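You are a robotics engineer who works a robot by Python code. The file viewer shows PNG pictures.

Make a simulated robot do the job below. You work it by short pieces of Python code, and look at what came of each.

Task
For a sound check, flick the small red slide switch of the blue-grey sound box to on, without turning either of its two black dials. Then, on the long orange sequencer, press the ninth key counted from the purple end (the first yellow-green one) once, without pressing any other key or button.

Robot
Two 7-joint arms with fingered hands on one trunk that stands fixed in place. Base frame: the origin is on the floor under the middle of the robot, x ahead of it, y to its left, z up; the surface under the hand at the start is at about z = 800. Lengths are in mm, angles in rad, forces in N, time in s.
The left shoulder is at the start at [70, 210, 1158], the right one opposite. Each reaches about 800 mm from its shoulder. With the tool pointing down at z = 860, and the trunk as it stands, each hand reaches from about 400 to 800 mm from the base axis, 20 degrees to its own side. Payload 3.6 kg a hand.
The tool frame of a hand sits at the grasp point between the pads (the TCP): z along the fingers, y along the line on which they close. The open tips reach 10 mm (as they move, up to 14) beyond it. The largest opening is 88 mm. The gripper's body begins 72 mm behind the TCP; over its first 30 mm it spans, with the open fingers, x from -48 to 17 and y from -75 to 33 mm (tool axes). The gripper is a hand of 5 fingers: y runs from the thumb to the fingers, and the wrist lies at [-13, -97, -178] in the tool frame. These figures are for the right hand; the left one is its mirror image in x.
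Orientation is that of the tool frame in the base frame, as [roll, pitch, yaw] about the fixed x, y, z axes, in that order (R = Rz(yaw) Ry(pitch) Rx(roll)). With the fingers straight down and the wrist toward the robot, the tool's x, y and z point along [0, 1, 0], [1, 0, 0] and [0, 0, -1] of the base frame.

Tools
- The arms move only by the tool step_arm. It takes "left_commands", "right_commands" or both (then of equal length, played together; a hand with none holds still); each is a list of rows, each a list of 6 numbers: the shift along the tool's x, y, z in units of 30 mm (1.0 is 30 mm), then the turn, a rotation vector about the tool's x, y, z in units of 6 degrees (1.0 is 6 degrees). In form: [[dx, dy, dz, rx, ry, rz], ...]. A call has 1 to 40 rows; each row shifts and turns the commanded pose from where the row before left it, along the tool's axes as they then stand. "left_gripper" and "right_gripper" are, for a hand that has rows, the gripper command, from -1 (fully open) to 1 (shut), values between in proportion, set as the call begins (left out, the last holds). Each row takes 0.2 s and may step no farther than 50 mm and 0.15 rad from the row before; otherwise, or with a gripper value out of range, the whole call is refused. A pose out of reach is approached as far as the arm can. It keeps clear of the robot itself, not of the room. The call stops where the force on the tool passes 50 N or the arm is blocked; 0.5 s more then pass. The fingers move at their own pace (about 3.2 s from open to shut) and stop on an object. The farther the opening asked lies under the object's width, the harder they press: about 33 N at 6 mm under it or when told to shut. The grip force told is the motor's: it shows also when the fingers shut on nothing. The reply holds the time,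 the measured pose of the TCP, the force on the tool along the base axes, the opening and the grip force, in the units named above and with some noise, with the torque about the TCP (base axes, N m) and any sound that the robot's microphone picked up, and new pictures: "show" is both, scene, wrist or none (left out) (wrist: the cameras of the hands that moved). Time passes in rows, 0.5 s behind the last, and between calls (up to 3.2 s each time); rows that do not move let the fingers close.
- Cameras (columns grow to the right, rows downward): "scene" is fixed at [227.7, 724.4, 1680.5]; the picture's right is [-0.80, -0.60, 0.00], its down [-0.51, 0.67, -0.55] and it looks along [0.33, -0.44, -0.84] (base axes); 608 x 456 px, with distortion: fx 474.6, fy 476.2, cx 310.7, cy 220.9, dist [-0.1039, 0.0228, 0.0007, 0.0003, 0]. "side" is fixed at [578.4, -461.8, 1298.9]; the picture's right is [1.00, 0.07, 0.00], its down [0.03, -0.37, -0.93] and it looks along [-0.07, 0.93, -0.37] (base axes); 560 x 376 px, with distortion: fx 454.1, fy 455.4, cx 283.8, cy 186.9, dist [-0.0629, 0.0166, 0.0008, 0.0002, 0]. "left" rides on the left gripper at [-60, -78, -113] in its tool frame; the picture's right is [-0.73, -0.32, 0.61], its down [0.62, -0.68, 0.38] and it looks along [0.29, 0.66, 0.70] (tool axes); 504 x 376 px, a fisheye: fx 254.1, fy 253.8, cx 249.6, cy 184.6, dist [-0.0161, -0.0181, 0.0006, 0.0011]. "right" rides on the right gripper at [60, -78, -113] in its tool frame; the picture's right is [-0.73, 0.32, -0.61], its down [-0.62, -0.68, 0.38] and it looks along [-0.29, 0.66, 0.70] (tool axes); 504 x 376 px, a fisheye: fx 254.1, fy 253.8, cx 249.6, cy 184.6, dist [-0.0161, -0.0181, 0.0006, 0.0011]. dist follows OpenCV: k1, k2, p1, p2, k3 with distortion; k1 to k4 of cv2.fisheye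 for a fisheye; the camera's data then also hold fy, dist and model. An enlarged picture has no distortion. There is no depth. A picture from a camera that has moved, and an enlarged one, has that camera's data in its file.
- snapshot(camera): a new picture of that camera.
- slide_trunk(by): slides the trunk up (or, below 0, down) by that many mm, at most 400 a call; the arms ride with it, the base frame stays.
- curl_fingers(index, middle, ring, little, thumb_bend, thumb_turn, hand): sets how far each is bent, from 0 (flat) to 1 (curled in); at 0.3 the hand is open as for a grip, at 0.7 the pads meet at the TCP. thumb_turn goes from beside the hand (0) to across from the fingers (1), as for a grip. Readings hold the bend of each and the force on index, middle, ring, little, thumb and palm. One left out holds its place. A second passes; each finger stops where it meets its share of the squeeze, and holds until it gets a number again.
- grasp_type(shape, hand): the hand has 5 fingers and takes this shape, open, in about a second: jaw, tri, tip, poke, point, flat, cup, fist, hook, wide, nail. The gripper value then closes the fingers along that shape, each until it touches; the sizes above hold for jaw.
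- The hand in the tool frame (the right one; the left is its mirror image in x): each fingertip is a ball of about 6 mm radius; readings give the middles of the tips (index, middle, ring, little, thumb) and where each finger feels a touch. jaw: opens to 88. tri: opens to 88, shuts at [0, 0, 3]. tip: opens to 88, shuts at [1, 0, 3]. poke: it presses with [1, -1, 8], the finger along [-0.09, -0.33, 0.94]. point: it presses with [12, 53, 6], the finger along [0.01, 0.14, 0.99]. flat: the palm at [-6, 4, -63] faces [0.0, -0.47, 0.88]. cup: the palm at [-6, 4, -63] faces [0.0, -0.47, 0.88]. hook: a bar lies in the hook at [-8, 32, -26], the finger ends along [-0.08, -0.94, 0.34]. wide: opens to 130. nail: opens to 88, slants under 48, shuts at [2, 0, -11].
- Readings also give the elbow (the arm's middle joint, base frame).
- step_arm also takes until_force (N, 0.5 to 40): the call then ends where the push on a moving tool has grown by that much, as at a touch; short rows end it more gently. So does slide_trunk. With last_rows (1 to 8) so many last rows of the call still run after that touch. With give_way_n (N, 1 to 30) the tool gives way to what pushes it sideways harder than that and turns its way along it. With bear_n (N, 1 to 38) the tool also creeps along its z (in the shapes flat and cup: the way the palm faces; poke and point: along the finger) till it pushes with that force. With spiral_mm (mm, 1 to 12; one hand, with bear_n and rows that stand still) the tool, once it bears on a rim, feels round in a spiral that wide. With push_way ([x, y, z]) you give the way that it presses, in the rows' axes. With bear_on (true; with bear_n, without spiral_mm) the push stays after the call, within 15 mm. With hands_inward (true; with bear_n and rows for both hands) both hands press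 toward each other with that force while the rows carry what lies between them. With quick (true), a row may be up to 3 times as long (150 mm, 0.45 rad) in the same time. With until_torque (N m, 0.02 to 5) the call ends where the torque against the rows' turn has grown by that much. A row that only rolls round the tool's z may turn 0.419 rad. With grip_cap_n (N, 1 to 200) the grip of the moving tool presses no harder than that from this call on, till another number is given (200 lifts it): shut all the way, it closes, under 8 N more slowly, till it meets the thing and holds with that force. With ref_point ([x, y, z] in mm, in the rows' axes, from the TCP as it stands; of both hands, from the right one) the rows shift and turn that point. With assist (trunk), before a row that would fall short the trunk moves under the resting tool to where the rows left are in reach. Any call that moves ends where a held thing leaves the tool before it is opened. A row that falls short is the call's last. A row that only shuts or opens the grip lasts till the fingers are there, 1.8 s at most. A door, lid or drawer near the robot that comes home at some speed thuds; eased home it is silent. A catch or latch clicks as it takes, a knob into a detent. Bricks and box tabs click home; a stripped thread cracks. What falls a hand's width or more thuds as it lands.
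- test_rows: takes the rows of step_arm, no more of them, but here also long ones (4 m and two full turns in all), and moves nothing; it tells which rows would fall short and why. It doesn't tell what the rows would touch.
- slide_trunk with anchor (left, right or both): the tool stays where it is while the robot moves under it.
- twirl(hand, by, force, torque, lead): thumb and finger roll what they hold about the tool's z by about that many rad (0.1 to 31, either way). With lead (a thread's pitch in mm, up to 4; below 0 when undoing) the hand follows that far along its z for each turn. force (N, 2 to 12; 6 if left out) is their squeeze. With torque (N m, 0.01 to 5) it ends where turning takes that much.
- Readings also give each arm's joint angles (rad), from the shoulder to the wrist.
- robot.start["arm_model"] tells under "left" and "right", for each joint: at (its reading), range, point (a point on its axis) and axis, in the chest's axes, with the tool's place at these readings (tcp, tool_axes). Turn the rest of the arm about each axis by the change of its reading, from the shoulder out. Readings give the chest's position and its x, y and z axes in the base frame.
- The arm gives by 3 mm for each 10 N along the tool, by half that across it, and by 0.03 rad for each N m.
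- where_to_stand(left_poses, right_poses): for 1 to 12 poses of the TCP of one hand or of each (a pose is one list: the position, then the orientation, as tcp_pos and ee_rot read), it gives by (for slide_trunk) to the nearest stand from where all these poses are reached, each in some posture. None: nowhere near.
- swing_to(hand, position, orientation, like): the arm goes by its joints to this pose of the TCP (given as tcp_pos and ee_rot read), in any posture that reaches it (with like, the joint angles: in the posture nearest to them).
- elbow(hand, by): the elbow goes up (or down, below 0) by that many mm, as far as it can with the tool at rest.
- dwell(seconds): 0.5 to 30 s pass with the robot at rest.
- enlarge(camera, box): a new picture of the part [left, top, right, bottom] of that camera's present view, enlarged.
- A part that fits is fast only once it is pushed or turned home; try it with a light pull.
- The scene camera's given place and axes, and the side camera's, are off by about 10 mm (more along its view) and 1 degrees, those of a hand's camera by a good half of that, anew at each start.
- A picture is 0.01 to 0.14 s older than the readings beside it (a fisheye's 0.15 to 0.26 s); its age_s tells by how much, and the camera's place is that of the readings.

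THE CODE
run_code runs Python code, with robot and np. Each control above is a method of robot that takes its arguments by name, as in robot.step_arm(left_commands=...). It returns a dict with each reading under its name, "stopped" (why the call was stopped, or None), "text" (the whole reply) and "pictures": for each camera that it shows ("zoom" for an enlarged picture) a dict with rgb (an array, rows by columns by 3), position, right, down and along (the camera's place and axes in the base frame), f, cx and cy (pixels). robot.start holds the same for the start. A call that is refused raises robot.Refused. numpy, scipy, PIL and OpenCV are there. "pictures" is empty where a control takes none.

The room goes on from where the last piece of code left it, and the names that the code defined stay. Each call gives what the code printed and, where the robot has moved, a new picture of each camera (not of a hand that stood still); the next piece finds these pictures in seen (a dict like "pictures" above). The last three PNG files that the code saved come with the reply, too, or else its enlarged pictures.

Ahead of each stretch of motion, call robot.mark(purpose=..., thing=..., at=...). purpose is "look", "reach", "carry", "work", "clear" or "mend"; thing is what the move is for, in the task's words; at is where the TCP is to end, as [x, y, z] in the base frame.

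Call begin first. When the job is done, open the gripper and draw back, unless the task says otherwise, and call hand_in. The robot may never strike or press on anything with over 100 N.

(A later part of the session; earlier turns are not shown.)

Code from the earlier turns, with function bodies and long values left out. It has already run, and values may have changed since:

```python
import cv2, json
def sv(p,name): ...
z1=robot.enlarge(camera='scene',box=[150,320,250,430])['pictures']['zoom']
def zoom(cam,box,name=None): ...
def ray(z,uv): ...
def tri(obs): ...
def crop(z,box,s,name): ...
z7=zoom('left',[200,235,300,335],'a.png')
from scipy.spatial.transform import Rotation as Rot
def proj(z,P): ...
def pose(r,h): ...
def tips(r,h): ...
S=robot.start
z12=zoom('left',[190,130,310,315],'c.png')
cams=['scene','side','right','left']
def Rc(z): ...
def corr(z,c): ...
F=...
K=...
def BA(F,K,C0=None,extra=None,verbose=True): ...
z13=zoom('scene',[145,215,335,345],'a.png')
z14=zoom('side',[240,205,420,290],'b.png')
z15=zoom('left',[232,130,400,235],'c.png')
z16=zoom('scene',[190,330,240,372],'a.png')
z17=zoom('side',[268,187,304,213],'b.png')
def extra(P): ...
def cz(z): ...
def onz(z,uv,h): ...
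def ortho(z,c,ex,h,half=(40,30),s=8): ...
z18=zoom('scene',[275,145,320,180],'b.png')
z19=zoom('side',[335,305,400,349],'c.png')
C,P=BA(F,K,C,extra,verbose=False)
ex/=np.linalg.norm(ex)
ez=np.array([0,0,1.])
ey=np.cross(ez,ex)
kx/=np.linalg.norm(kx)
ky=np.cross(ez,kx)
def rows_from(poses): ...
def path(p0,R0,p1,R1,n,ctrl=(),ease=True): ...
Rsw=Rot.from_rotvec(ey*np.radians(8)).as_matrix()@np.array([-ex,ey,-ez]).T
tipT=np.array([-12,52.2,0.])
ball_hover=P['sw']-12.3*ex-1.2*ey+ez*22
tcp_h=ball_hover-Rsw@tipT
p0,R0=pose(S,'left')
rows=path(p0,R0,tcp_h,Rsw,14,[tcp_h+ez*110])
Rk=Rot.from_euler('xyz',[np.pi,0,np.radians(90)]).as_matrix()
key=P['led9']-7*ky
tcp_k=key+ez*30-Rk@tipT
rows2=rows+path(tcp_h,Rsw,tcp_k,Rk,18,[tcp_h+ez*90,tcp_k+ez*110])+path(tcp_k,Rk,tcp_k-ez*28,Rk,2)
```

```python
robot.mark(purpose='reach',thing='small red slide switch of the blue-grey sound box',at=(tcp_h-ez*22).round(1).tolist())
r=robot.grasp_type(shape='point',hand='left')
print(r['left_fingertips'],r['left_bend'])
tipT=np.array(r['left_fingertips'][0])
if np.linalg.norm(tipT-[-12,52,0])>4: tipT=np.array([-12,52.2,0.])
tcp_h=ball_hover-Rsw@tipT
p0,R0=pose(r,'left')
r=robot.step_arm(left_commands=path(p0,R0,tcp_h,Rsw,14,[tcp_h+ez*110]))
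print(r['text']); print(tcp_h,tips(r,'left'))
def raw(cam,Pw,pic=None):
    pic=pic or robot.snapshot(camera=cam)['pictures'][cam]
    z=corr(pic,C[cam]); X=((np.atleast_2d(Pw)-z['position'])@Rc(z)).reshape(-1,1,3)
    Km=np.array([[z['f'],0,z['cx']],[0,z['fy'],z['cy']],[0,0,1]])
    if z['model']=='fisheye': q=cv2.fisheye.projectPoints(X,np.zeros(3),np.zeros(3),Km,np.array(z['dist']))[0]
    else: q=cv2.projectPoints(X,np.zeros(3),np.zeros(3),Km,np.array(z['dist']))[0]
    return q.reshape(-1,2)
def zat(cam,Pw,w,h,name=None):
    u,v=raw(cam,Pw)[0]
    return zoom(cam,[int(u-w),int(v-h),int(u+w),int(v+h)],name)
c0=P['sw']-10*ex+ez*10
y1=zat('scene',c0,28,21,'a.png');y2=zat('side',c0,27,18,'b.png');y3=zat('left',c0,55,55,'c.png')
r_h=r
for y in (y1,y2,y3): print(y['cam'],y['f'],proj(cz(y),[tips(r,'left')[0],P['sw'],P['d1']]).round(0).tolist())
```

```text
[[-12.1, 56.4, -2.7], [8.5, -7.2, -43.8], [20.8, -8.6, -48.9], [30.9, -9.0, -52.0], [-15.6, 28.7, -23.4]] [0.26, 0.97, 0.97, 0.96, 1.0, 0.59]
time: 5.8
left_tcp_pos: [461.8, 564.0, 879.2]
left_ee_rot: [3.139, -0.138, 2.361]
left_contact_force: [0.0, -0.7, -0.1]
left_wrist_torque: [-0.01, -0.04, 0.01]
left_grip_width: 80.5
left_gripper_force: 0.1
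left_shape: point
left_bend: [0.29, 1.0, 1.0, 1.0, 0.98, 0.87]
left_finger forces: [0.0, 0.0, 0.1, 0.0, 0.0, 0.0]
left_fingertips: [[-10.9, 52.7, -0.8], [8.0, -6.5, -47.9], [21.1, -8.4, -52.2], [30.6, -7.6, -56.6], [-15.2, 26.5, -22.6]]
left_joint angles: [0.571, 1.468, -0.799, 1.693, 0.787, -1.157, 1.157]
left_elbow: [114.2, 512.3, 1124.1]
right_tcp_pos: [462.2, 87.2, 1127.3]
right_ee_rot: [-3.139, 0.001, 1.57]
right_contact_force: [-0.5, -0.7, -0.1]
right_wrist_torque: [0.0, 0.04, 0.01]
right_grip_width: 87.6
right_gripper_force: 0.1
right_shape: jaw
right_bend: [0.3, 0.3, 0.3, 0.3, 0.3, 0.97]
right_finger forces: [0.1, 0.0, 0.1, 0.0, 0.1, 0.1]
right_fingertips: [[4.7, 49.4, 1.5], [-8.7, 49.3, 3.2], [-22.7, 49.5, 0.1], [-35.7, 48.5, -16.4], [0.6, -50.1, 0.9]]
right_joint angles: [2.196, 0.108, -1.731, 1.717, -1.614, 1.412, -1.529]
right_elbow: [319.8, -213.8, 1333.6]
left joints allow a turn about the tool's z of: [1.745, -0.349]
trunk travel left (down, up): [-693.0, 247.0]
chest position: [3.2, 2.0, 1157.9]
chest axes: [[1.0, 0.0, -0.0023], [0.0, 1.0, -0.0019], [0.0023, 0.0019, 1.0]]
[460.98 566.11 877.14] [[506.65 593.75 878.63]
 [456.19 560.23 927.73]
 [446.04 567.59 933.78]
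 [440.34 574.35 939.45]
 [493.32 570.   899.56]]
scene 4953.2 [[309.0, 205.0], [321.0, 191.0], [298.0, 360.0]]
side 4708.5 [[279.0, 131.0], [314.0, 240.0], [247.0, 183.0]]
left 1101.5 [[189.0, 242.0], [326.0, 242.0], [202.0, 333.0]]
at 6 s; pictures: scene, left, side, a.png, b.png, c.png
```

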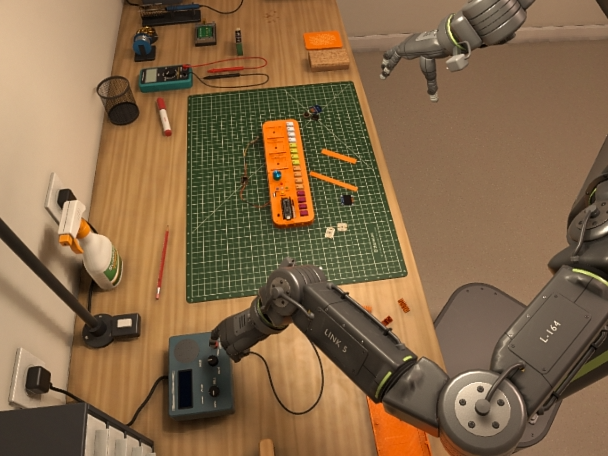

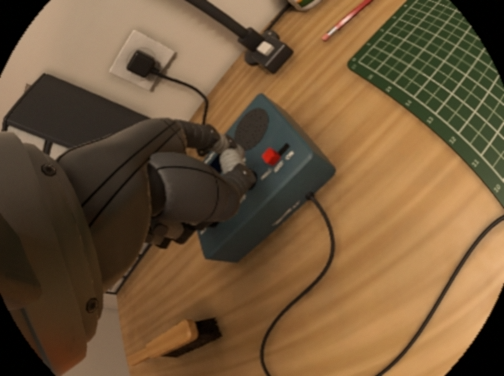

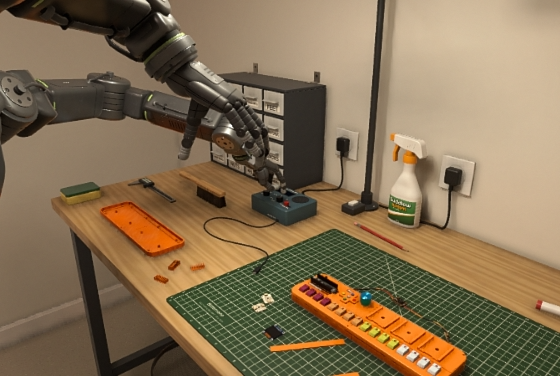

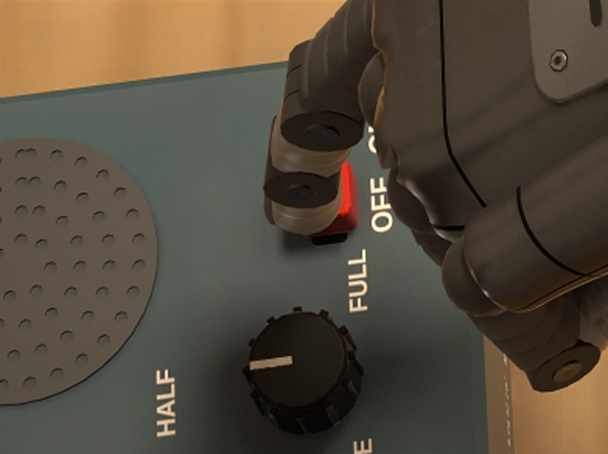

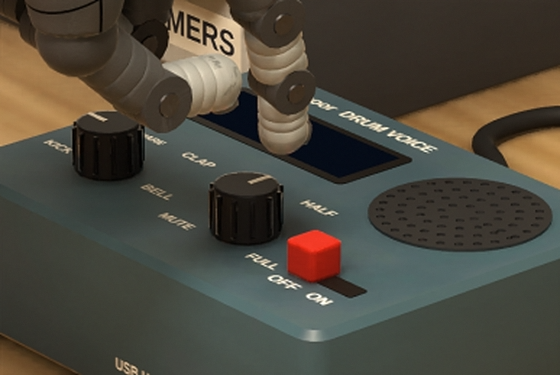

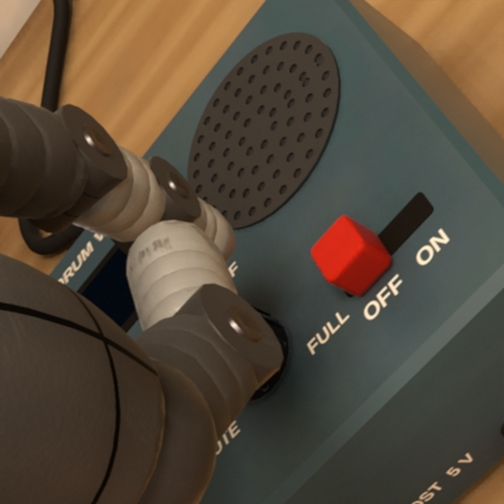

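```python
T=tips(r_h,'left')
F['sw']+=[(y3,(349,251))]
F['slotL']+=[(y3,(420,191))];F['slotR']+=[(y3,(435,211))];F['ON']+=[(y3,(433,247))]
K2=K+[(y1,(303,201),T[0])]*3+[(y2,(284,130.5),T[0])]*3+[(y3,(199,238),T[0])]
C,P=BA(F,K2,C,extra)
for c in cams: print(c,C[c][:3],np.degrees(C[c][3:]))
for n in ('sw','d1','d2','ON','led9','m0'): print(n,P[n])
ex=P['d1']-P['d2'];ex[2]=0;ex/=np.linalg.norm(ex);ey=np.cross(ez,ex);B=np.array([ex,ey,ez])
tv,e=tri([(cz(y1),(303,201)),(cz(y2),(284,130.5))])
print('tip seen',tv,e,'read',T[0],'in box frame',B@(tv-P['sw']),B@(T[0]-P['sw']),'dial',B@(P['d1']-P['sw']))
def overlay(y,Pw,rad,box,s):
    im=cv2.resize(y['rgb'][box[1]:box[3],box[0]:box[2]],None,fx=s,fy=s,interpolation=cv2.INTER_CUBIC)
    zz=cz(y);d=Pw-zz['position'];d/=np.linalg.norm(d);a=np.cross(d,ez);a/=np.linalg.norm(a);b=np.cross(d,a)
    q=proj(zz,[Pw+rad*(a*np.cos(t)+b*np.sin(t)) for t in np.linspace(0,6.283,48)]+[Pw])
    for u,v in q: cv2.circle(im,(int((u-box[0]+.5)*s),int((v-box[1]+.5)*s)),1,(0,255,0),-1)
    return im
sv(np.hstack([overlay(y1,T[0],6,(235,110,385,260),3),overlay(y2,T[0],6,(210,30,360,180),3),overlay(y3,T[0],6,(120,150,270,300),3)]),'a.png')
```

```text
B1 right [0.42 2.27]
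B3 scene [ 0.18 -2.41]
sw side [-0.18  2.81]
sw left [-10.12  -0.8 ]
slotR side [-2.33  0.01]
K scene [0.06 0.15]
K scene [1.4  0.29]
K side [-0.56 -0.02]
K side [-0.21  0.94]
K side [-1.34 -0.03]
K scene [-0.06 -0.9 ]
K scene [2.73 1.15]
K right [-0.02 -2.96]
K right [-0.08  1.13]
K left [-0.02 -2.31]
K left [0.24 2.08]
K scene [ 0.01 -0.06]
K scene [ 0.01 -0.06]
K scene [ 0.01 -0.06]
K side [-0.33 -1.17]
K side [-0.33 -1.17]
K side [-0.33 -1.17]
K left [-0.68  0.72]
scene [10.19 -2.43 -0.6 ] [ 0.26  1.1  -0.32]
side [-0.27 -3.85  3.13] [ 0.22  0.27 -0.01]
right [1.65 1.46 6.42] [-0.59 -0.32 -0.23]
left [-1.05  6.44 -9.62] [-0.36  0.63  0.71]
sw [514.86 586.42 851.64]
d1 [496.61 610.67 856.4 ]
d2 [458.34 648.73 856.4 ]
ON [517.17 571.67 843.21]
led9 [674.21 149.78 830.29]
m0 [634.49 533.91 801.61]
tip seen [507.   593.69 877.43] [0.0, 0.0] read [506.65 593.75 878.63] in box frame [-10.7   -0.39  25.8 ] [-10.99  -0.59  26.99] dial [-30.04   4.33   4.77]
at 6 s; pictures: a.png
```

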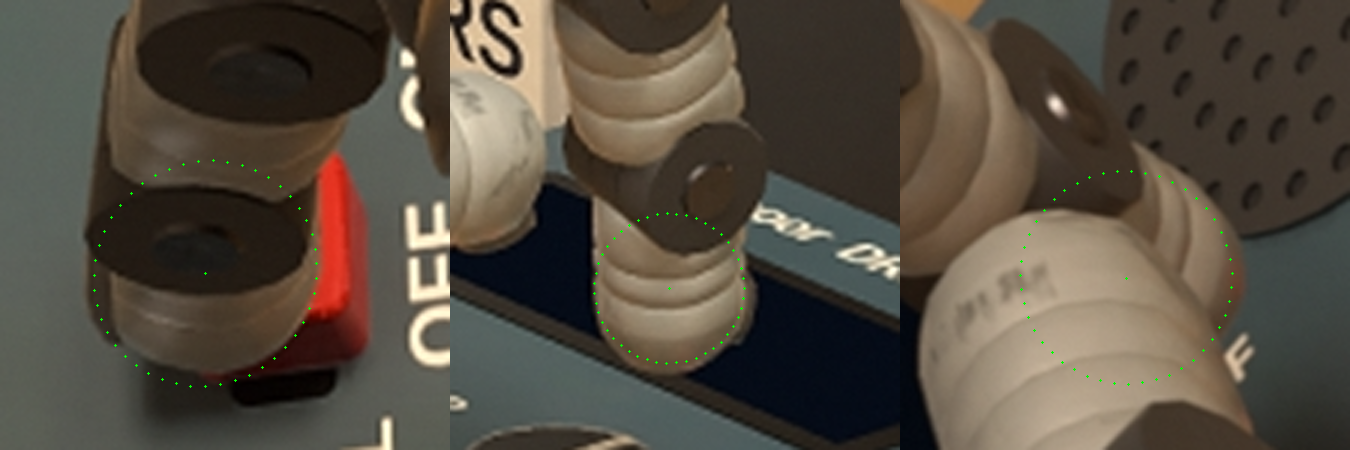

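```python
F['sw'][-1]=(y3,(338,249))
C,P=BA(F,K2,C,extra,verbose=False)
tv,e=tri([(cz(y1),(303,201)),(cz(y2),(284,130.5))])
cur=B@((tv+T[0])/2-P['sw']);print(cur)
d=B.T@(np.array([-12.8,-0.8,-0.9])-cur)
p0,R0=pose(r_h,'left')
robot.mark(purpose='reach',thing='small red slide switch of the blue-grey sound box',at=(p0+d).round(1).tolist())
r=robot.step_arm(left_commands=path(p0,R0,p0+d,R0,8,[p0+d+ez*20,p0+d+ez*10]),until_force=2.5)
def brief(r):
    print([l for l in r['text'].split('\n') if not l.startswith(('right_','chest','trunk','left_bend','left_grip','left_shape'))]);print('stopped',r['stopped'])
brief(r);print(B@(tips(r,'left')[0]-P['sw']))
c0=P['sw']-10*ex
y4=zat('scene',c0,28,21,'a.png');y5=zat('side',c0,27,18,'b.png');y6=zat('left',c0,45,45,'c.png')
for y in (y4,y5,y6): print(y['cam'],y['f'],proj(cz(y),[tips(r,'left')[0],P['sw'],P['d1']]).round(0).tolist())
```

```text
[-10.78  -0.5   26.  ]
['time: 7.8', 'left_tcp_pos: [459.9, 565.9, 851.7]', 'left_ee_rot: [3.139, -0.138, 2.361]', 'left_contact_force: [0.9, -1.1, 0.1]', 'left_wrist_torque: [0.0, 0.03, 0.0]', 'left_finger forces: [0.0, 0.1, 0.1, 0.0, 0.0, 0.0]', 'left_fingertips: [[-10.9, 52.7, -0.8], [8.0, -6.5, -47.9], [21.1, -8.4, -52.2], [30.6, -7.6, -56.6], [-15.2, 26.5, -22.6]]', 'left_joint angles: [0.529, 1.442, -0.824, 1.662, 0.744, -1.103, 1.196]', 'left_elbow: [117.0, 510.9, 1114.5]', "left joints allow a turn about the tool's z of: [1.745, -0.349]"]
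stopped None
[-13.64  -0.54  -0.98]
scene 4943.0 [[318.0, 249.0], [311.0, 170.0], [287.0, 339.0]]
side 4708.5 [[275.0, 197.0], [314.0, 209.0], [247.0, 152.0]]
left 1348.7 [[251.0, 291.0], [306.0, 213.0], [144.0, 340.0]]
at 8 s; pictures: scene, left, side, a.png, b.png, c.png
```

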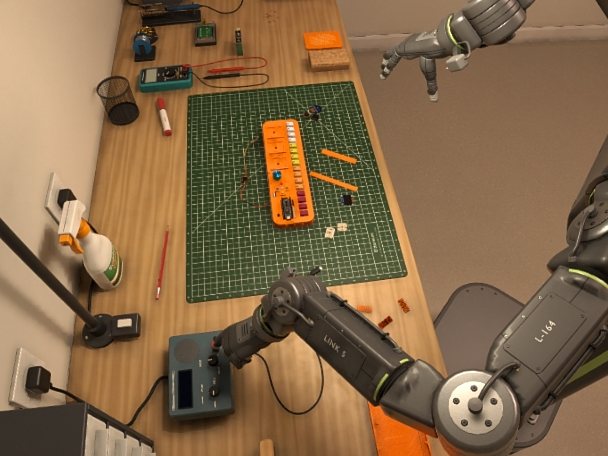

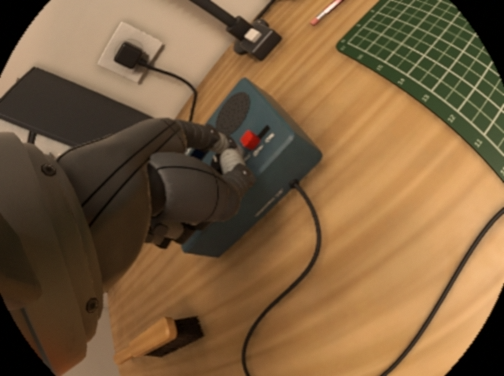

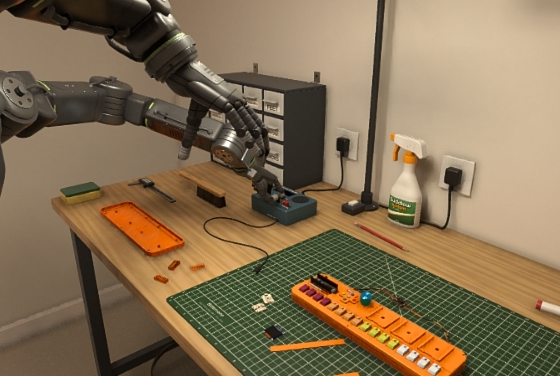

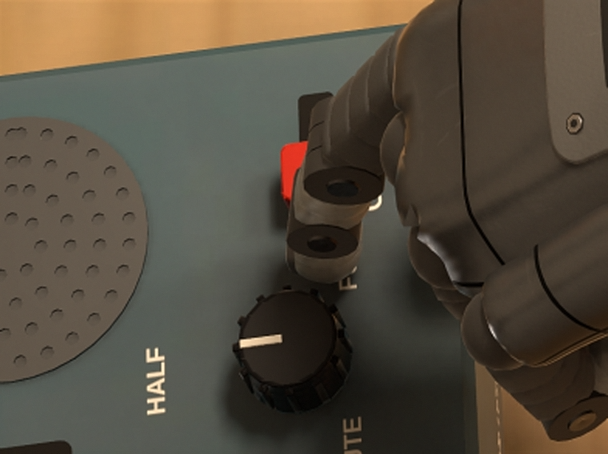

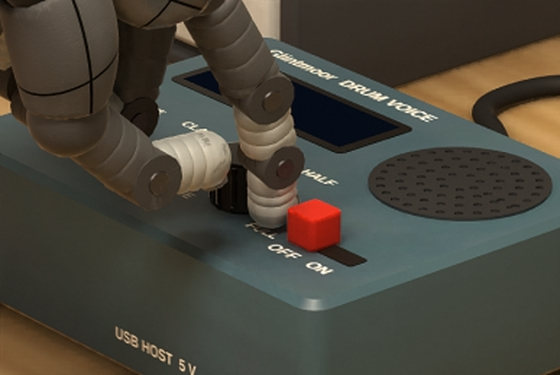

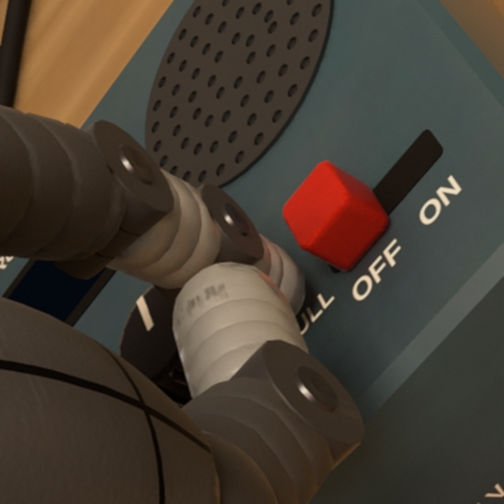

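```python
p0,R0=pose(r,'left')
d=ex*11.5+ey*0.6
robot.mark(purpose='work',thing='small red slide switch of the blue-grey sound box',at=(p0+d).round(1).tolist())
r=robot.step_arm(left_commands=path(p0,R0,p0+d,R0,8,ease=False),until_force=6)
brief(r);print(B@(tips(r,'left')[0]-P['sw']))
y7=zat('scene',c0,28,21,'a.png');y8=zat('side',c0,27,18,'b.png');y9=zat('left',P['sw']+3*ex,45,45,'c.png')
for y in (y7,y8,y9): print(y['cam'],y['f'],proj(cz(y),[tips(r,'left')[0],P['sw']+9*ex,P['d1'],P['ON']]).round(0).tolist())
```

```text
['time: 9.8', 'left_tcp_pos: [467.1, 557.5, 851.2]', 'left_ee_rot: [3.139, -0.138, 2.363]', 'left_contact_force: [-0.7, 0.2, -0.4]', 'left_wrist_torque: [-0.01, -0.01, 0.07]', 'left_finger forces: [1.3, 0.0, 0.0, 0.1, 0.1, 0.0]', 'left_fingertips: [[-12.1, 52.2, -0.1], [8.0, -6.5, -47.9], [21.1, -8.4, -52.2], [30.6, -7.6, -56.6], [-15.2, 26.5, -22.6]]', 'left_touch: [[-16.3, 51.5, -2.7], -, -, -, -]', 'left_joint angles: [0.548, 1.403, -0.817, 1.653, 0.724, -1.138, 1.19]', 'left_elbow: [124.8, 508.4, 1106.1]', "left joints allow a turn about the tool's z of: [1.745, -0.349]"]
stopped None
[-1.62 -1.89 -2.34]
scene 4943.0 [[325.0, 182.0], [309.0, 119.0], [287.0, 339.0], [368.0, 112.0]]
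side 4708.5 [[304.0, 218.0], [339.0, 221.0], [247.0, 152.0], [320.0, 268.0]]
left 1346.8 [[257.0, 302.0], [288.0, 231.0], [91.0, 399.0], [370.0, 277.0]]
at 10 s; pictures: scene, left, side, a.png, b.png, c.png
```

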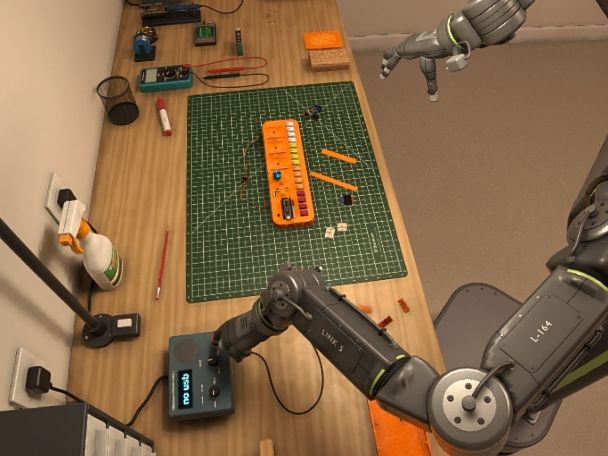

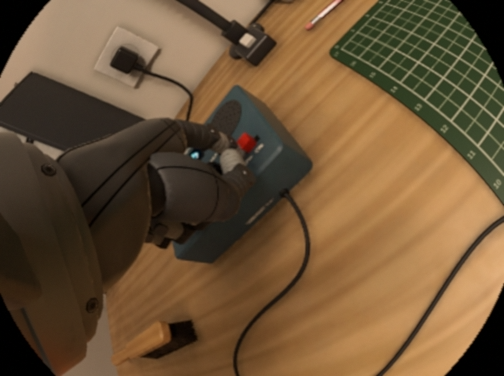

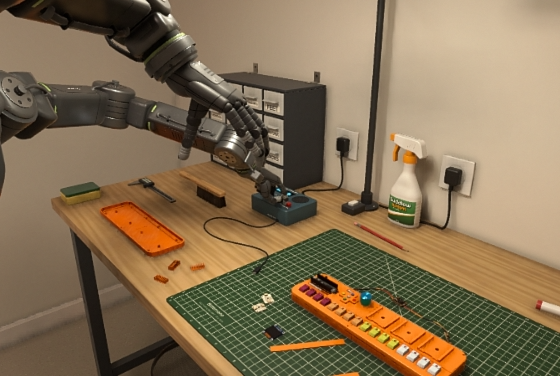

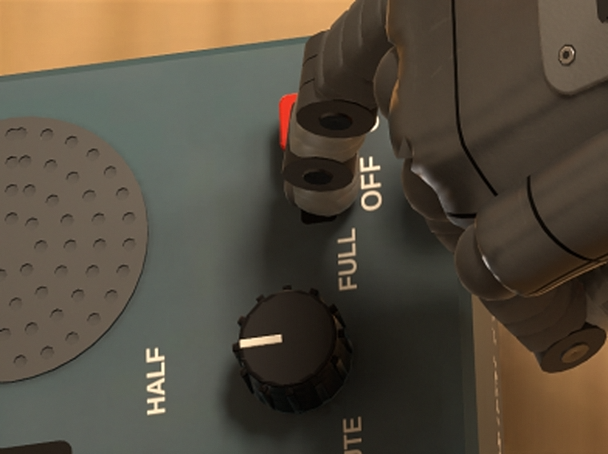

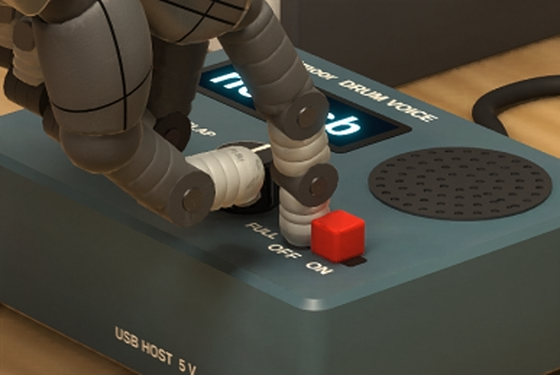

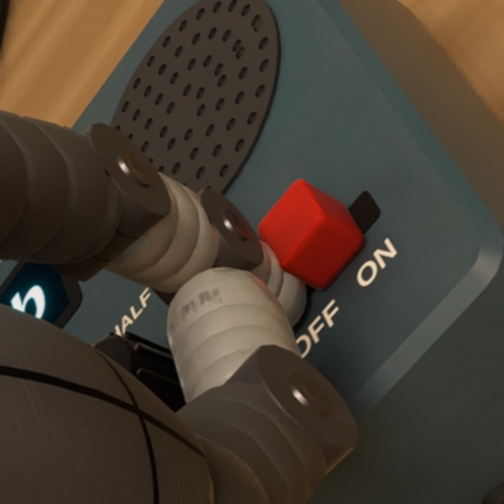

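```python
sv(np.vstack([ortho(y,P['sw'],ex,P['ON'][2],(30,12),14) for y in (y5,y8,z16,y7)]),'a.png')
def redc(y):
    a=y['rgb'].astype(int);m=(a[...,0]>110)&(a[...,0]>2.8*a[...,1])&(a[...,0]>2.8*a[...,2])
    v,u=np.nonzero(m);return np.percentile(u,99),np.percentile(v,1),u.mean(),v.mean(),m.sum()
print(redc(y5),redc(y8),redc(y4),redc(y7))
print(proj(cz(y8),[P['sw'],P['sw']+10*ex]),proj(cz(y7),[P['sw'],P['sw']+10*ex]))
```

```text
(np.float64(338.0), np.float64(202.0), np.float64(313.24717514124296), np.float64(224.3145009416196), np.int64(2124)) (np.float64(363.0), np.float64(213.0), np.float64(337.5507246376812), np.float64(235.46797568957456), np.int64(2139)) (np.float64(305.0), np.float64(143.0), np.float64(290.47865168539323), np.float64(165.27640449438204), np.int64(890)) (np.float64(294.0), np.float64(95.0), np.float64(284.9595744680851), np.float64(116.55319148936171), np.int64(470))
[[314.36 209.37]
 [342.03 221.77]] [[311.13 169.83]
 [309.13 113.48]]
at 10 s; pictures: a.png
```

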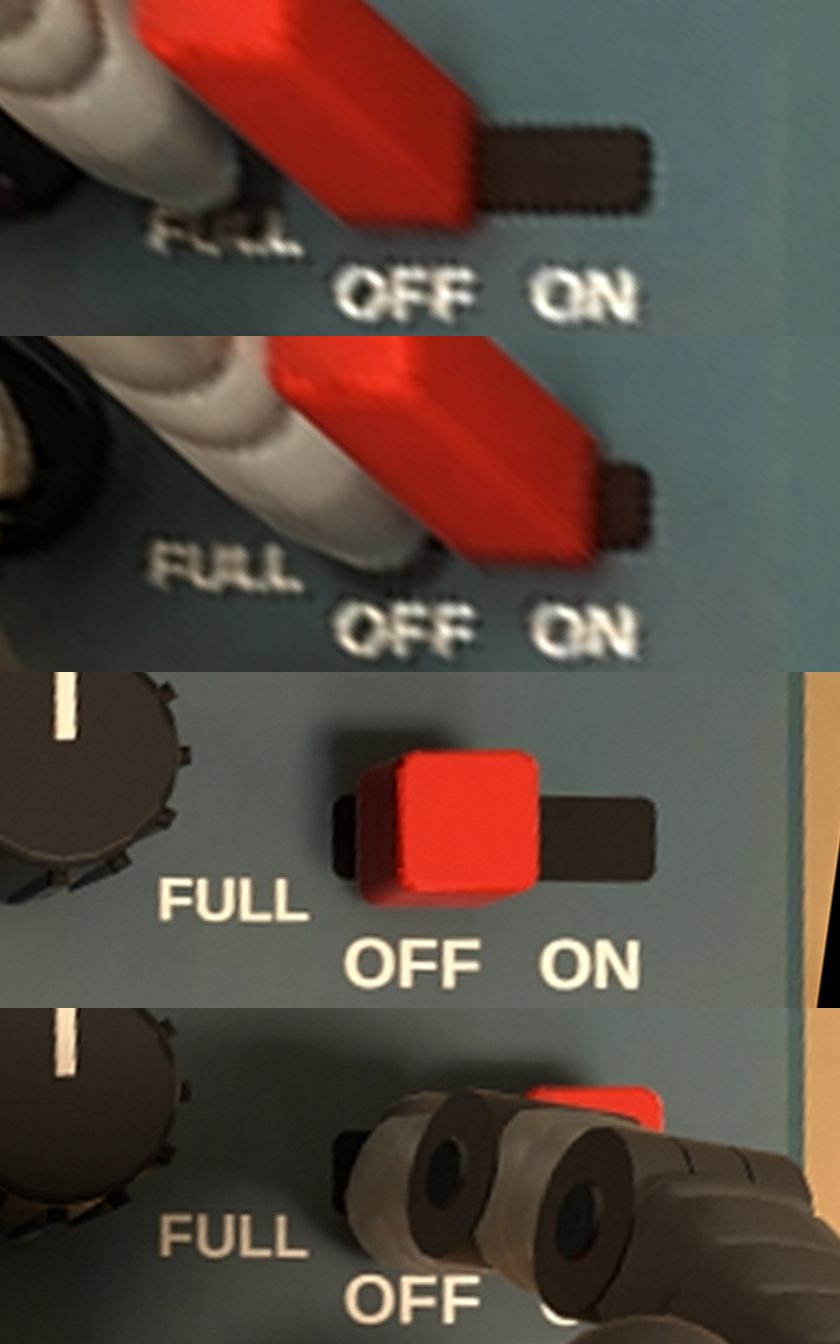

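```python
p0,R0=pose(r,'left')
d=ex*2.4+ez*0.3
robot.mark(purpose='work',thing='small red slide switch of the blue-grey sound box',at=(p0+d).round(1).tolist())
r=robot.step_arm(left_commands=path(p0,R0,p0+d,R0,3,ease=False),until_force=3)
brief(r);print(B@(tips(r,'left')[0]-P['sw']))
y10=zat('scene',c0,28,21);y11=zat('side',c0,27,18,'b.png');y12=zat('left',P['sw']+3*ex,45,45,'c.png')
sv(np.vstack([ortho(y,P['sw'],ex,P['ON'][2],(30,12),14) for y in (y8,y11,y7,y10)]),'a.png')
print(redc(y11),redc(y10))
```

```text
['time: 10.9', 'left_tcp_pos: [468.9, 557.1, 851.9]', 'left_ee_rot: [3.139, -0.138, 2.363]', 'left_contact_force: [-1.4, 0.9, 0.0]', 'left_wrist_torque: [0.0, 0.01, 0.08]', 'left_finger forces: [1.4, 0.1, 0.0, 0.0, 0.1, 0.0]', 'left_fingertips: [[-10.5, 51.4, 0.7], [8.0, -6.5, -47.9], [21.1, -8.4, -52.2], [30.6, -7.6, -56.6], [-15.2, 26.5, -22.6]]', 'left_touch: [[-16.8, 52.3, -3.0], -, -, -, -]', 'left_joint angles: [0.553, 1.396, -0.815, 1.651, 0.723, -1.147, 1.185]', 'left_elbow: [128.0, 508.4, 1105.7]', "left joints allow a turn about the tool's z of: [1.745, -0.349]"]
stopped None
[-1.75 -1.71 -2.21]
(np.float64(366.0), np.float64(214.0), np.float64(341.25058548009366), np.float64(237.1545667447307), np.int64(2135)) (np.float64(296.0), np.float64(88.0), np.float64(284.92569002123145), np.float64(109.35456475583864), np.int64(471))
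at 11 s; pictures: scene, left, side, b.png, c.png, a.png
```

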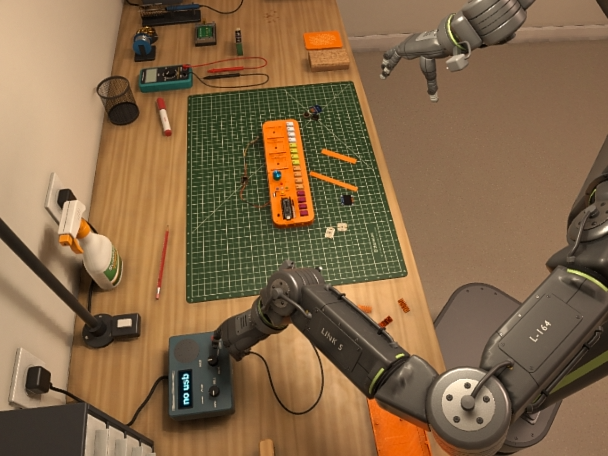

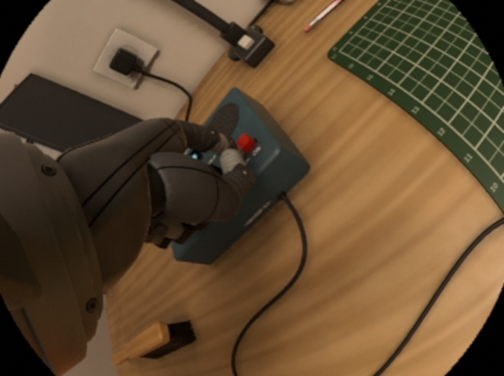

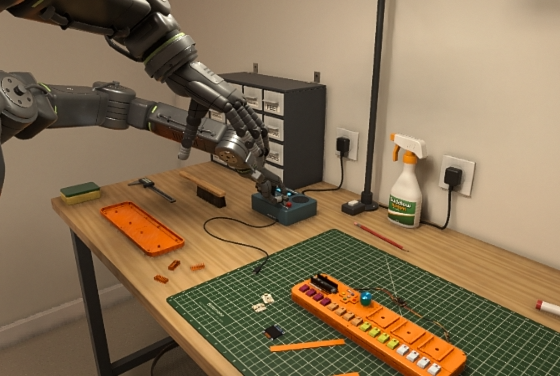

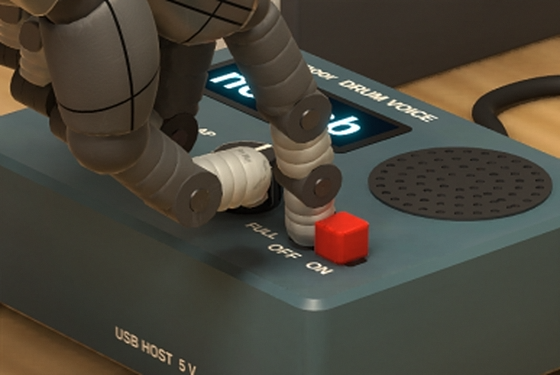

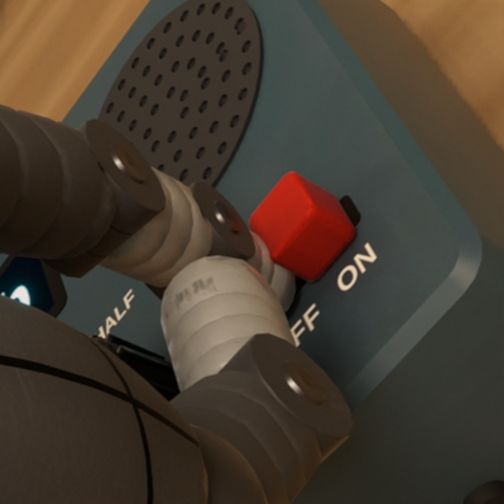

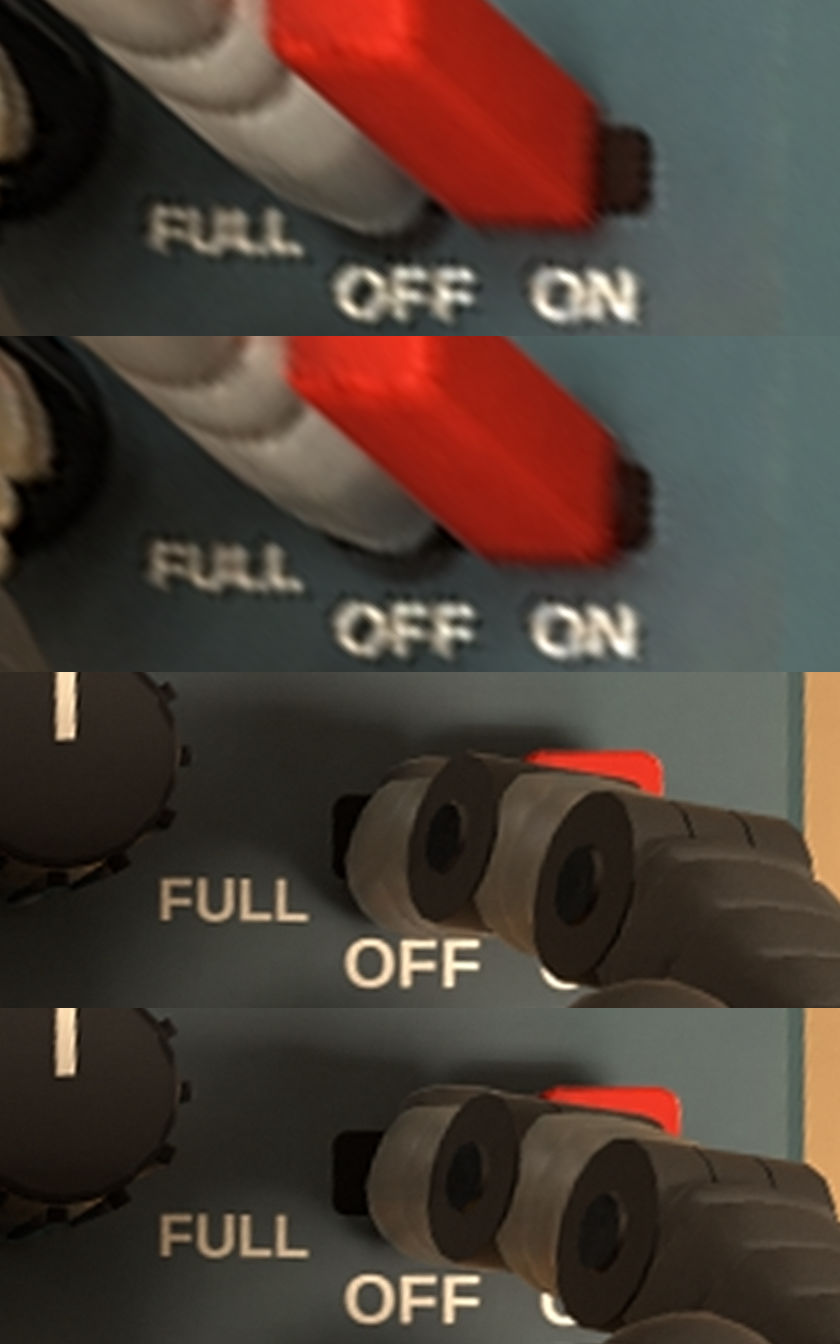

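```python
kx=P['led11']-P['led7'];kx[2]=0;kx/=np.linalg.norm(kx);ky=np.cross(ez,kx);Bk=np.array([kx,ky,ez])
key=P['led9']-6.8*ky-ez*0.7
tipT=np.array([-11.2,52.4,-0.4])
Rk=Rot.from_euler('xyz',[np.pi,0,np.radians(78)]).as_matrix()@Rot.from_rotvec([np.radians(8),0,0]).as_matrix()
print('finger dir',Rk@[0,.14,.99])
tcp_k=key+ez*24-Rk@tipT
p0,R0=pose(r,'left')
p1=p0-2.5*ex+ez*4; p2=p0-2.5*ex+ez*18
rows=rows_from([(p0,R0),(p1,R0),(p2,R0)])
def bez(pts,s):
    q=[np.array(a,float) for a in pts]
    while len(q)>1: q=[a+(b-a)*s for a,b in zip(q[:-1],q[1:])]
    return q[0]
rv=Rot.from_matrix(R0.T@Rk).as_rotvec();ps=[]
for t in np.linspace(0,1,21):
    s=t+t*t*(1-t)*0.7
    ps.append((bez([p2,p2+ez*75,tcp_k+ez*80,tcp_k],s),R0@Rot.from_rotvec(rv*s*s*(3-2*s)).as_matrix()))
rows+=rows_from(ps)
print('max step',np.linalg.norm(np.array(rows)[:,:3],axis=1).max()*30)
dmin=min(np.linalg.norm(tips(r,'right')-(p+R@[13,-97,-178]),axis=1).min() for p,R in ps);print('wrist to right tips',dmin)
t=robot.test_rows(left_commands=rows)['text'];print(t)
if t.startswith('every row') and dmin>110:
    robot.mark(purpose='reach',thing='ninth key (first yellow-green) of the orange sequencer',at=tcp_k.round(1).tolist())
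    r=robot.step_arm(left_commands=rows);brief(r);print(tcp_k,Bk@(tips(r,'left')[0]-key))
    r_k=r
    x1=zat('scene',key+ez*10,28,21,'a.png');x2=zat('side',key+ez*12,36,24,'b.png');x3=zat('left',key+ez*8,50,50,'c.png')
    for y in (x1,x2,x3): print(y['cam'],y['f'],proj(cz(y),[tips(r,'left')[0],key,P['led9'],P['led10']]).round(0).tolist())
```

```text
finger dir [ 0. -0. -1.]
max step 38.32312855326078
wrist to right tips 128.21910946957175
every row is in reach
left fingertips at the last pose, as now bent (base frame): [[668.0, 144.0, 853.0], [623.0, 174.0, 909.0], [624.0, 187.0, 913.0], [627.0, 196.0, 917.0], [645.0, 145.0, 879.0]]
['time: 15.8', 'left_tcp_pos: [620.2, 166.2, 861.7]', 'left_ee_rot: [-2.998, 0.001, 1.361]', 'left_contact_force: [0.7, 0.2, 0.4]', 'left_wrist_torque: [0.01, 0.0, 0.02]', 'left_finger forces: [0.0, 0.1, 0.0, 0.1, 0.0, 0.0]', 'left_fingertips: [[-10.5, 51.4, 0.7], [8.0, -6.5, -47.9], [21.1, -8.4, -52.2], [30.6, -7.6, -56.6], [-15.2, 26.5, -22.6]]', 'left_joint angles: [1.176, 0.632, -1.283, 1.422, 0.976, -1.14, 0.595]', 'left_elbow: [315.6, 369.7, 1062.9]', "left joints allow a turn about the tool's z of: [1.222, -1.396]"]
stopped None
[620.7  166.92 860.57] [-1.2  -0.95 23.99]
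scene 5110.6 [[316.0, 199.0], [311.0, 268.0], [280.0, 269.0], [270.0, 207.0]]
side 3474.6 [[280.0, 144.0], [280.0, 240.0], [301.0, 223.0], [370.0, 266.0]]
left 1226.7 [[202.0, 231.0], [282.0, 276.0], [246.0, 281.0], [251.0, 186.0]]
at 16 s; pictures: scene, left, side, a.png, b.png, c.png
```

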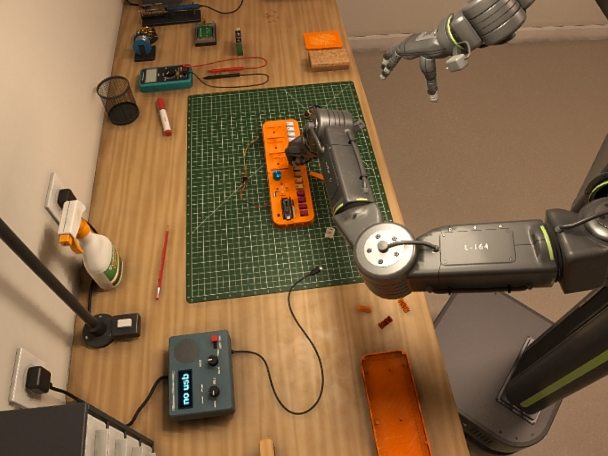

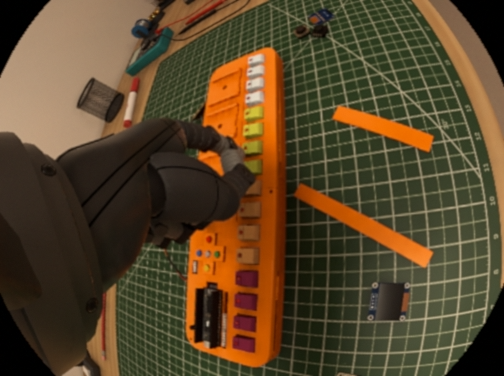

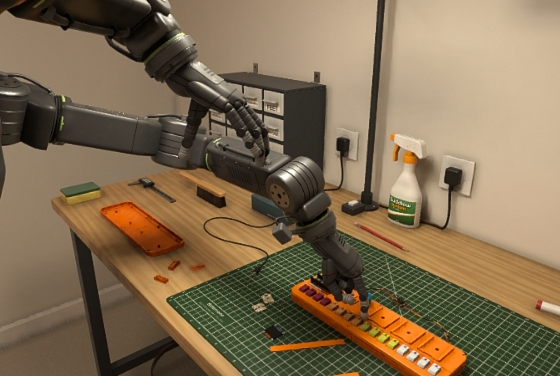

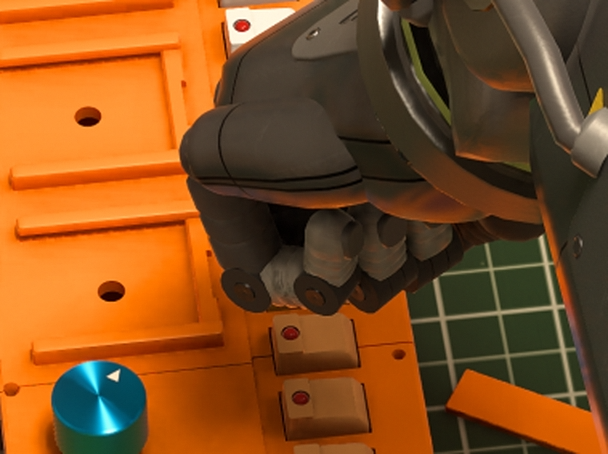

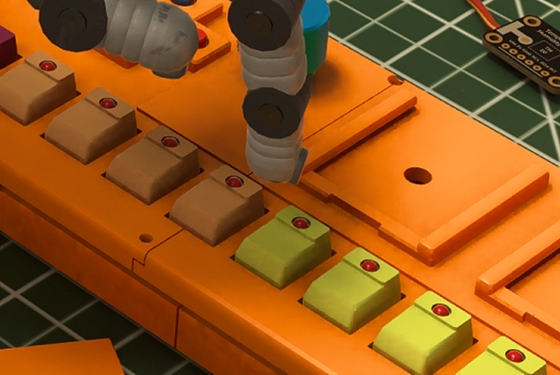

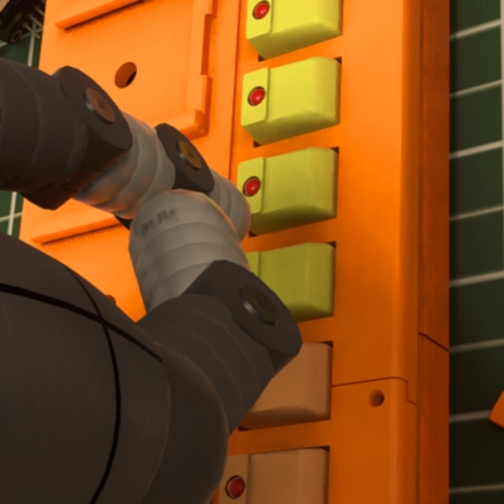

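```python
tv,e=tri([(cz(x2),(275,155.5)),(cz(x3),(210,217))])
l10,e2=tri([(cz(x2),(370,265.5)),(cz(x3),(252,186))])
sc,e3=tri([(cz(x2),(146,238.5)),(cz(x3),(376.5,398))])
print(Bk@(tv-key),e,Bk@(l10-P['led10']),e2,Bk@(sc-P['scw']),e3)
print('on read height',Bk@(onz(x2,(275,155.5),key[2]+24)-key),Bk@(onz(x3,(210,217),key[2]+24)-key))
sv(np.hstack([overlay(x2,tv,6,(200,90,350,290),3),overlay(x3,tv,6,(140,130,340,330),3)]),'a.png')
x4=zat('scene',P['d1'],62,50,'b.png')
print(key,P['scw'])
```

```text
[ 0.34 -3.47 24.03] [0.9, 0.9] [ 0.03 -0.03  0.1 ] [0.1, 0.1] [ 0.1  -0.1   0.17] [0.0, 0.0]
on read height [ 0.64 -4.72 24.  ] [ 0.83 -2.36 24.  ]
[669.19 145.17 829.68] [642.01 149.62 824.99]
at 16 s; pictures: a.png, b.png
```

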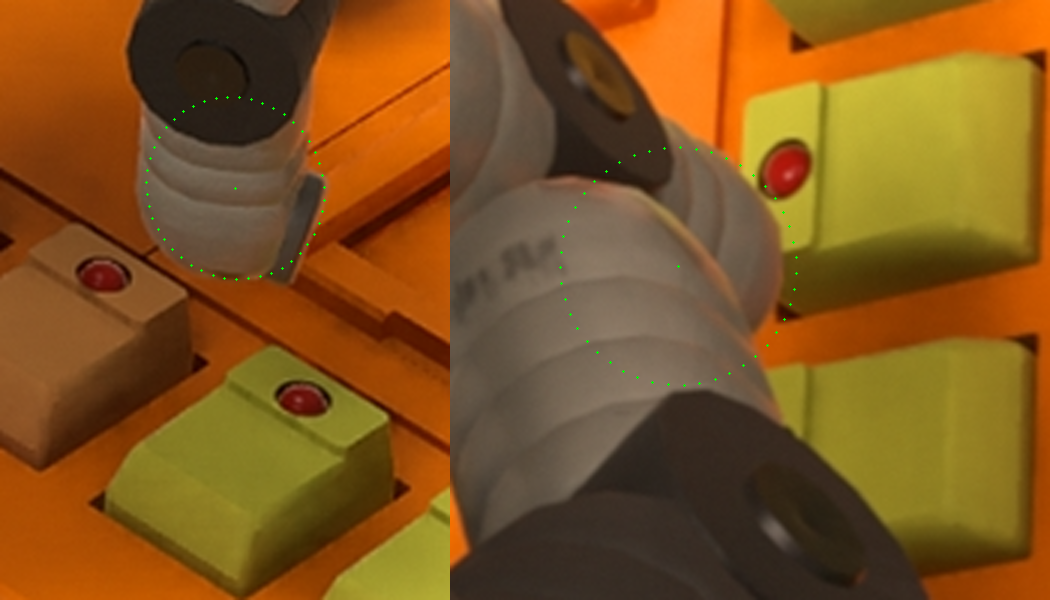

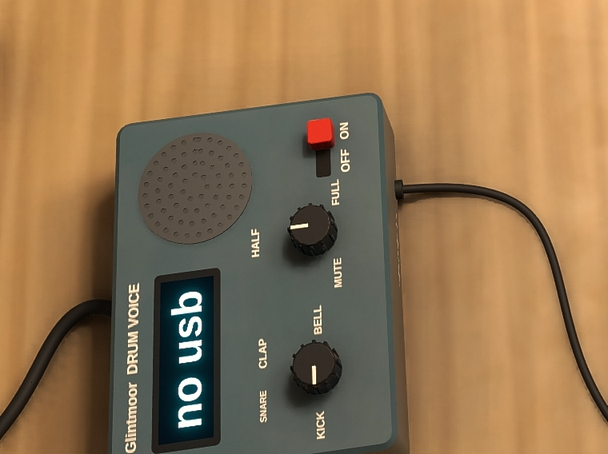

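```python
p0,R0=pose(r,'left')
lat=2.2*ky+0.2*kx
offs=[(0,0),(.4,4.5),(.8,9),(1,13),(1,15)]+[(1,15+1.2*i) for i in range(1,10)]
dz=offs[-1][1]
offs+=[(1,dz-6),(1,dz-18),(1,dz-34)]
ps=[(p0+lat*a-ez*b,R0) for a,b in offs]
robot.mark(purpose='work',thing='ninth key (first yellow-green) of the orange sequencer',at=(p0+lat-ez*21).round(1).tolist())
r=robot.step_arm(left_commands=rows_from(ps),until_force=5,last_rows=3)
brief(r);print(Bk@(tips(r,'left')[0]-key),'lowest tcp',np.array(r['left_tcp_pos'])-ez*34-p0)
x5=zat('side',key+ez*12,36,24,'b.png');x6=zat('left',key+ez*8,50,50,'c.png')
```

```text
['time: 20.0', 'left_tcp_pos: [622.2, 166.8, 874.9]', 'left_ee_rot: [-3.0, 0.001, 1.361]', 'left_contact_force: [-0.2, -1.1, 0.2]', 'left_wrist_torque: [0.0, -0.01, -0.02]', 'left_finger forces: [0.0, 0.1, 0.1, 0.0, 0.1, 0.0]', 'left_fingertips: [[-11.4, 52.3, 0.7], [8.0, -6.5, -47.9], [21.1, -8.4, -52.2], [30.6, -7.6, -56.6], [-15.2, 26.5, -22.6]]', 'left_joint angles: [1.208, 0.637, -1.293, 1.421, 1.004, -1.148, 0.59]', 'left_elbow: [322.1, 368.9, 1069.0]', "left joints allow a turn about the tool's z of: [1.222, -1.396]", 'a touch in row 13; it went on from row 14', 'heard: click']
stopped None
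[ 1.04  0.63 37.16] lowest tcp [  2.    0.6 -20.8]
at 20 s; pictures: scene, left, side, b.png, c.png
```

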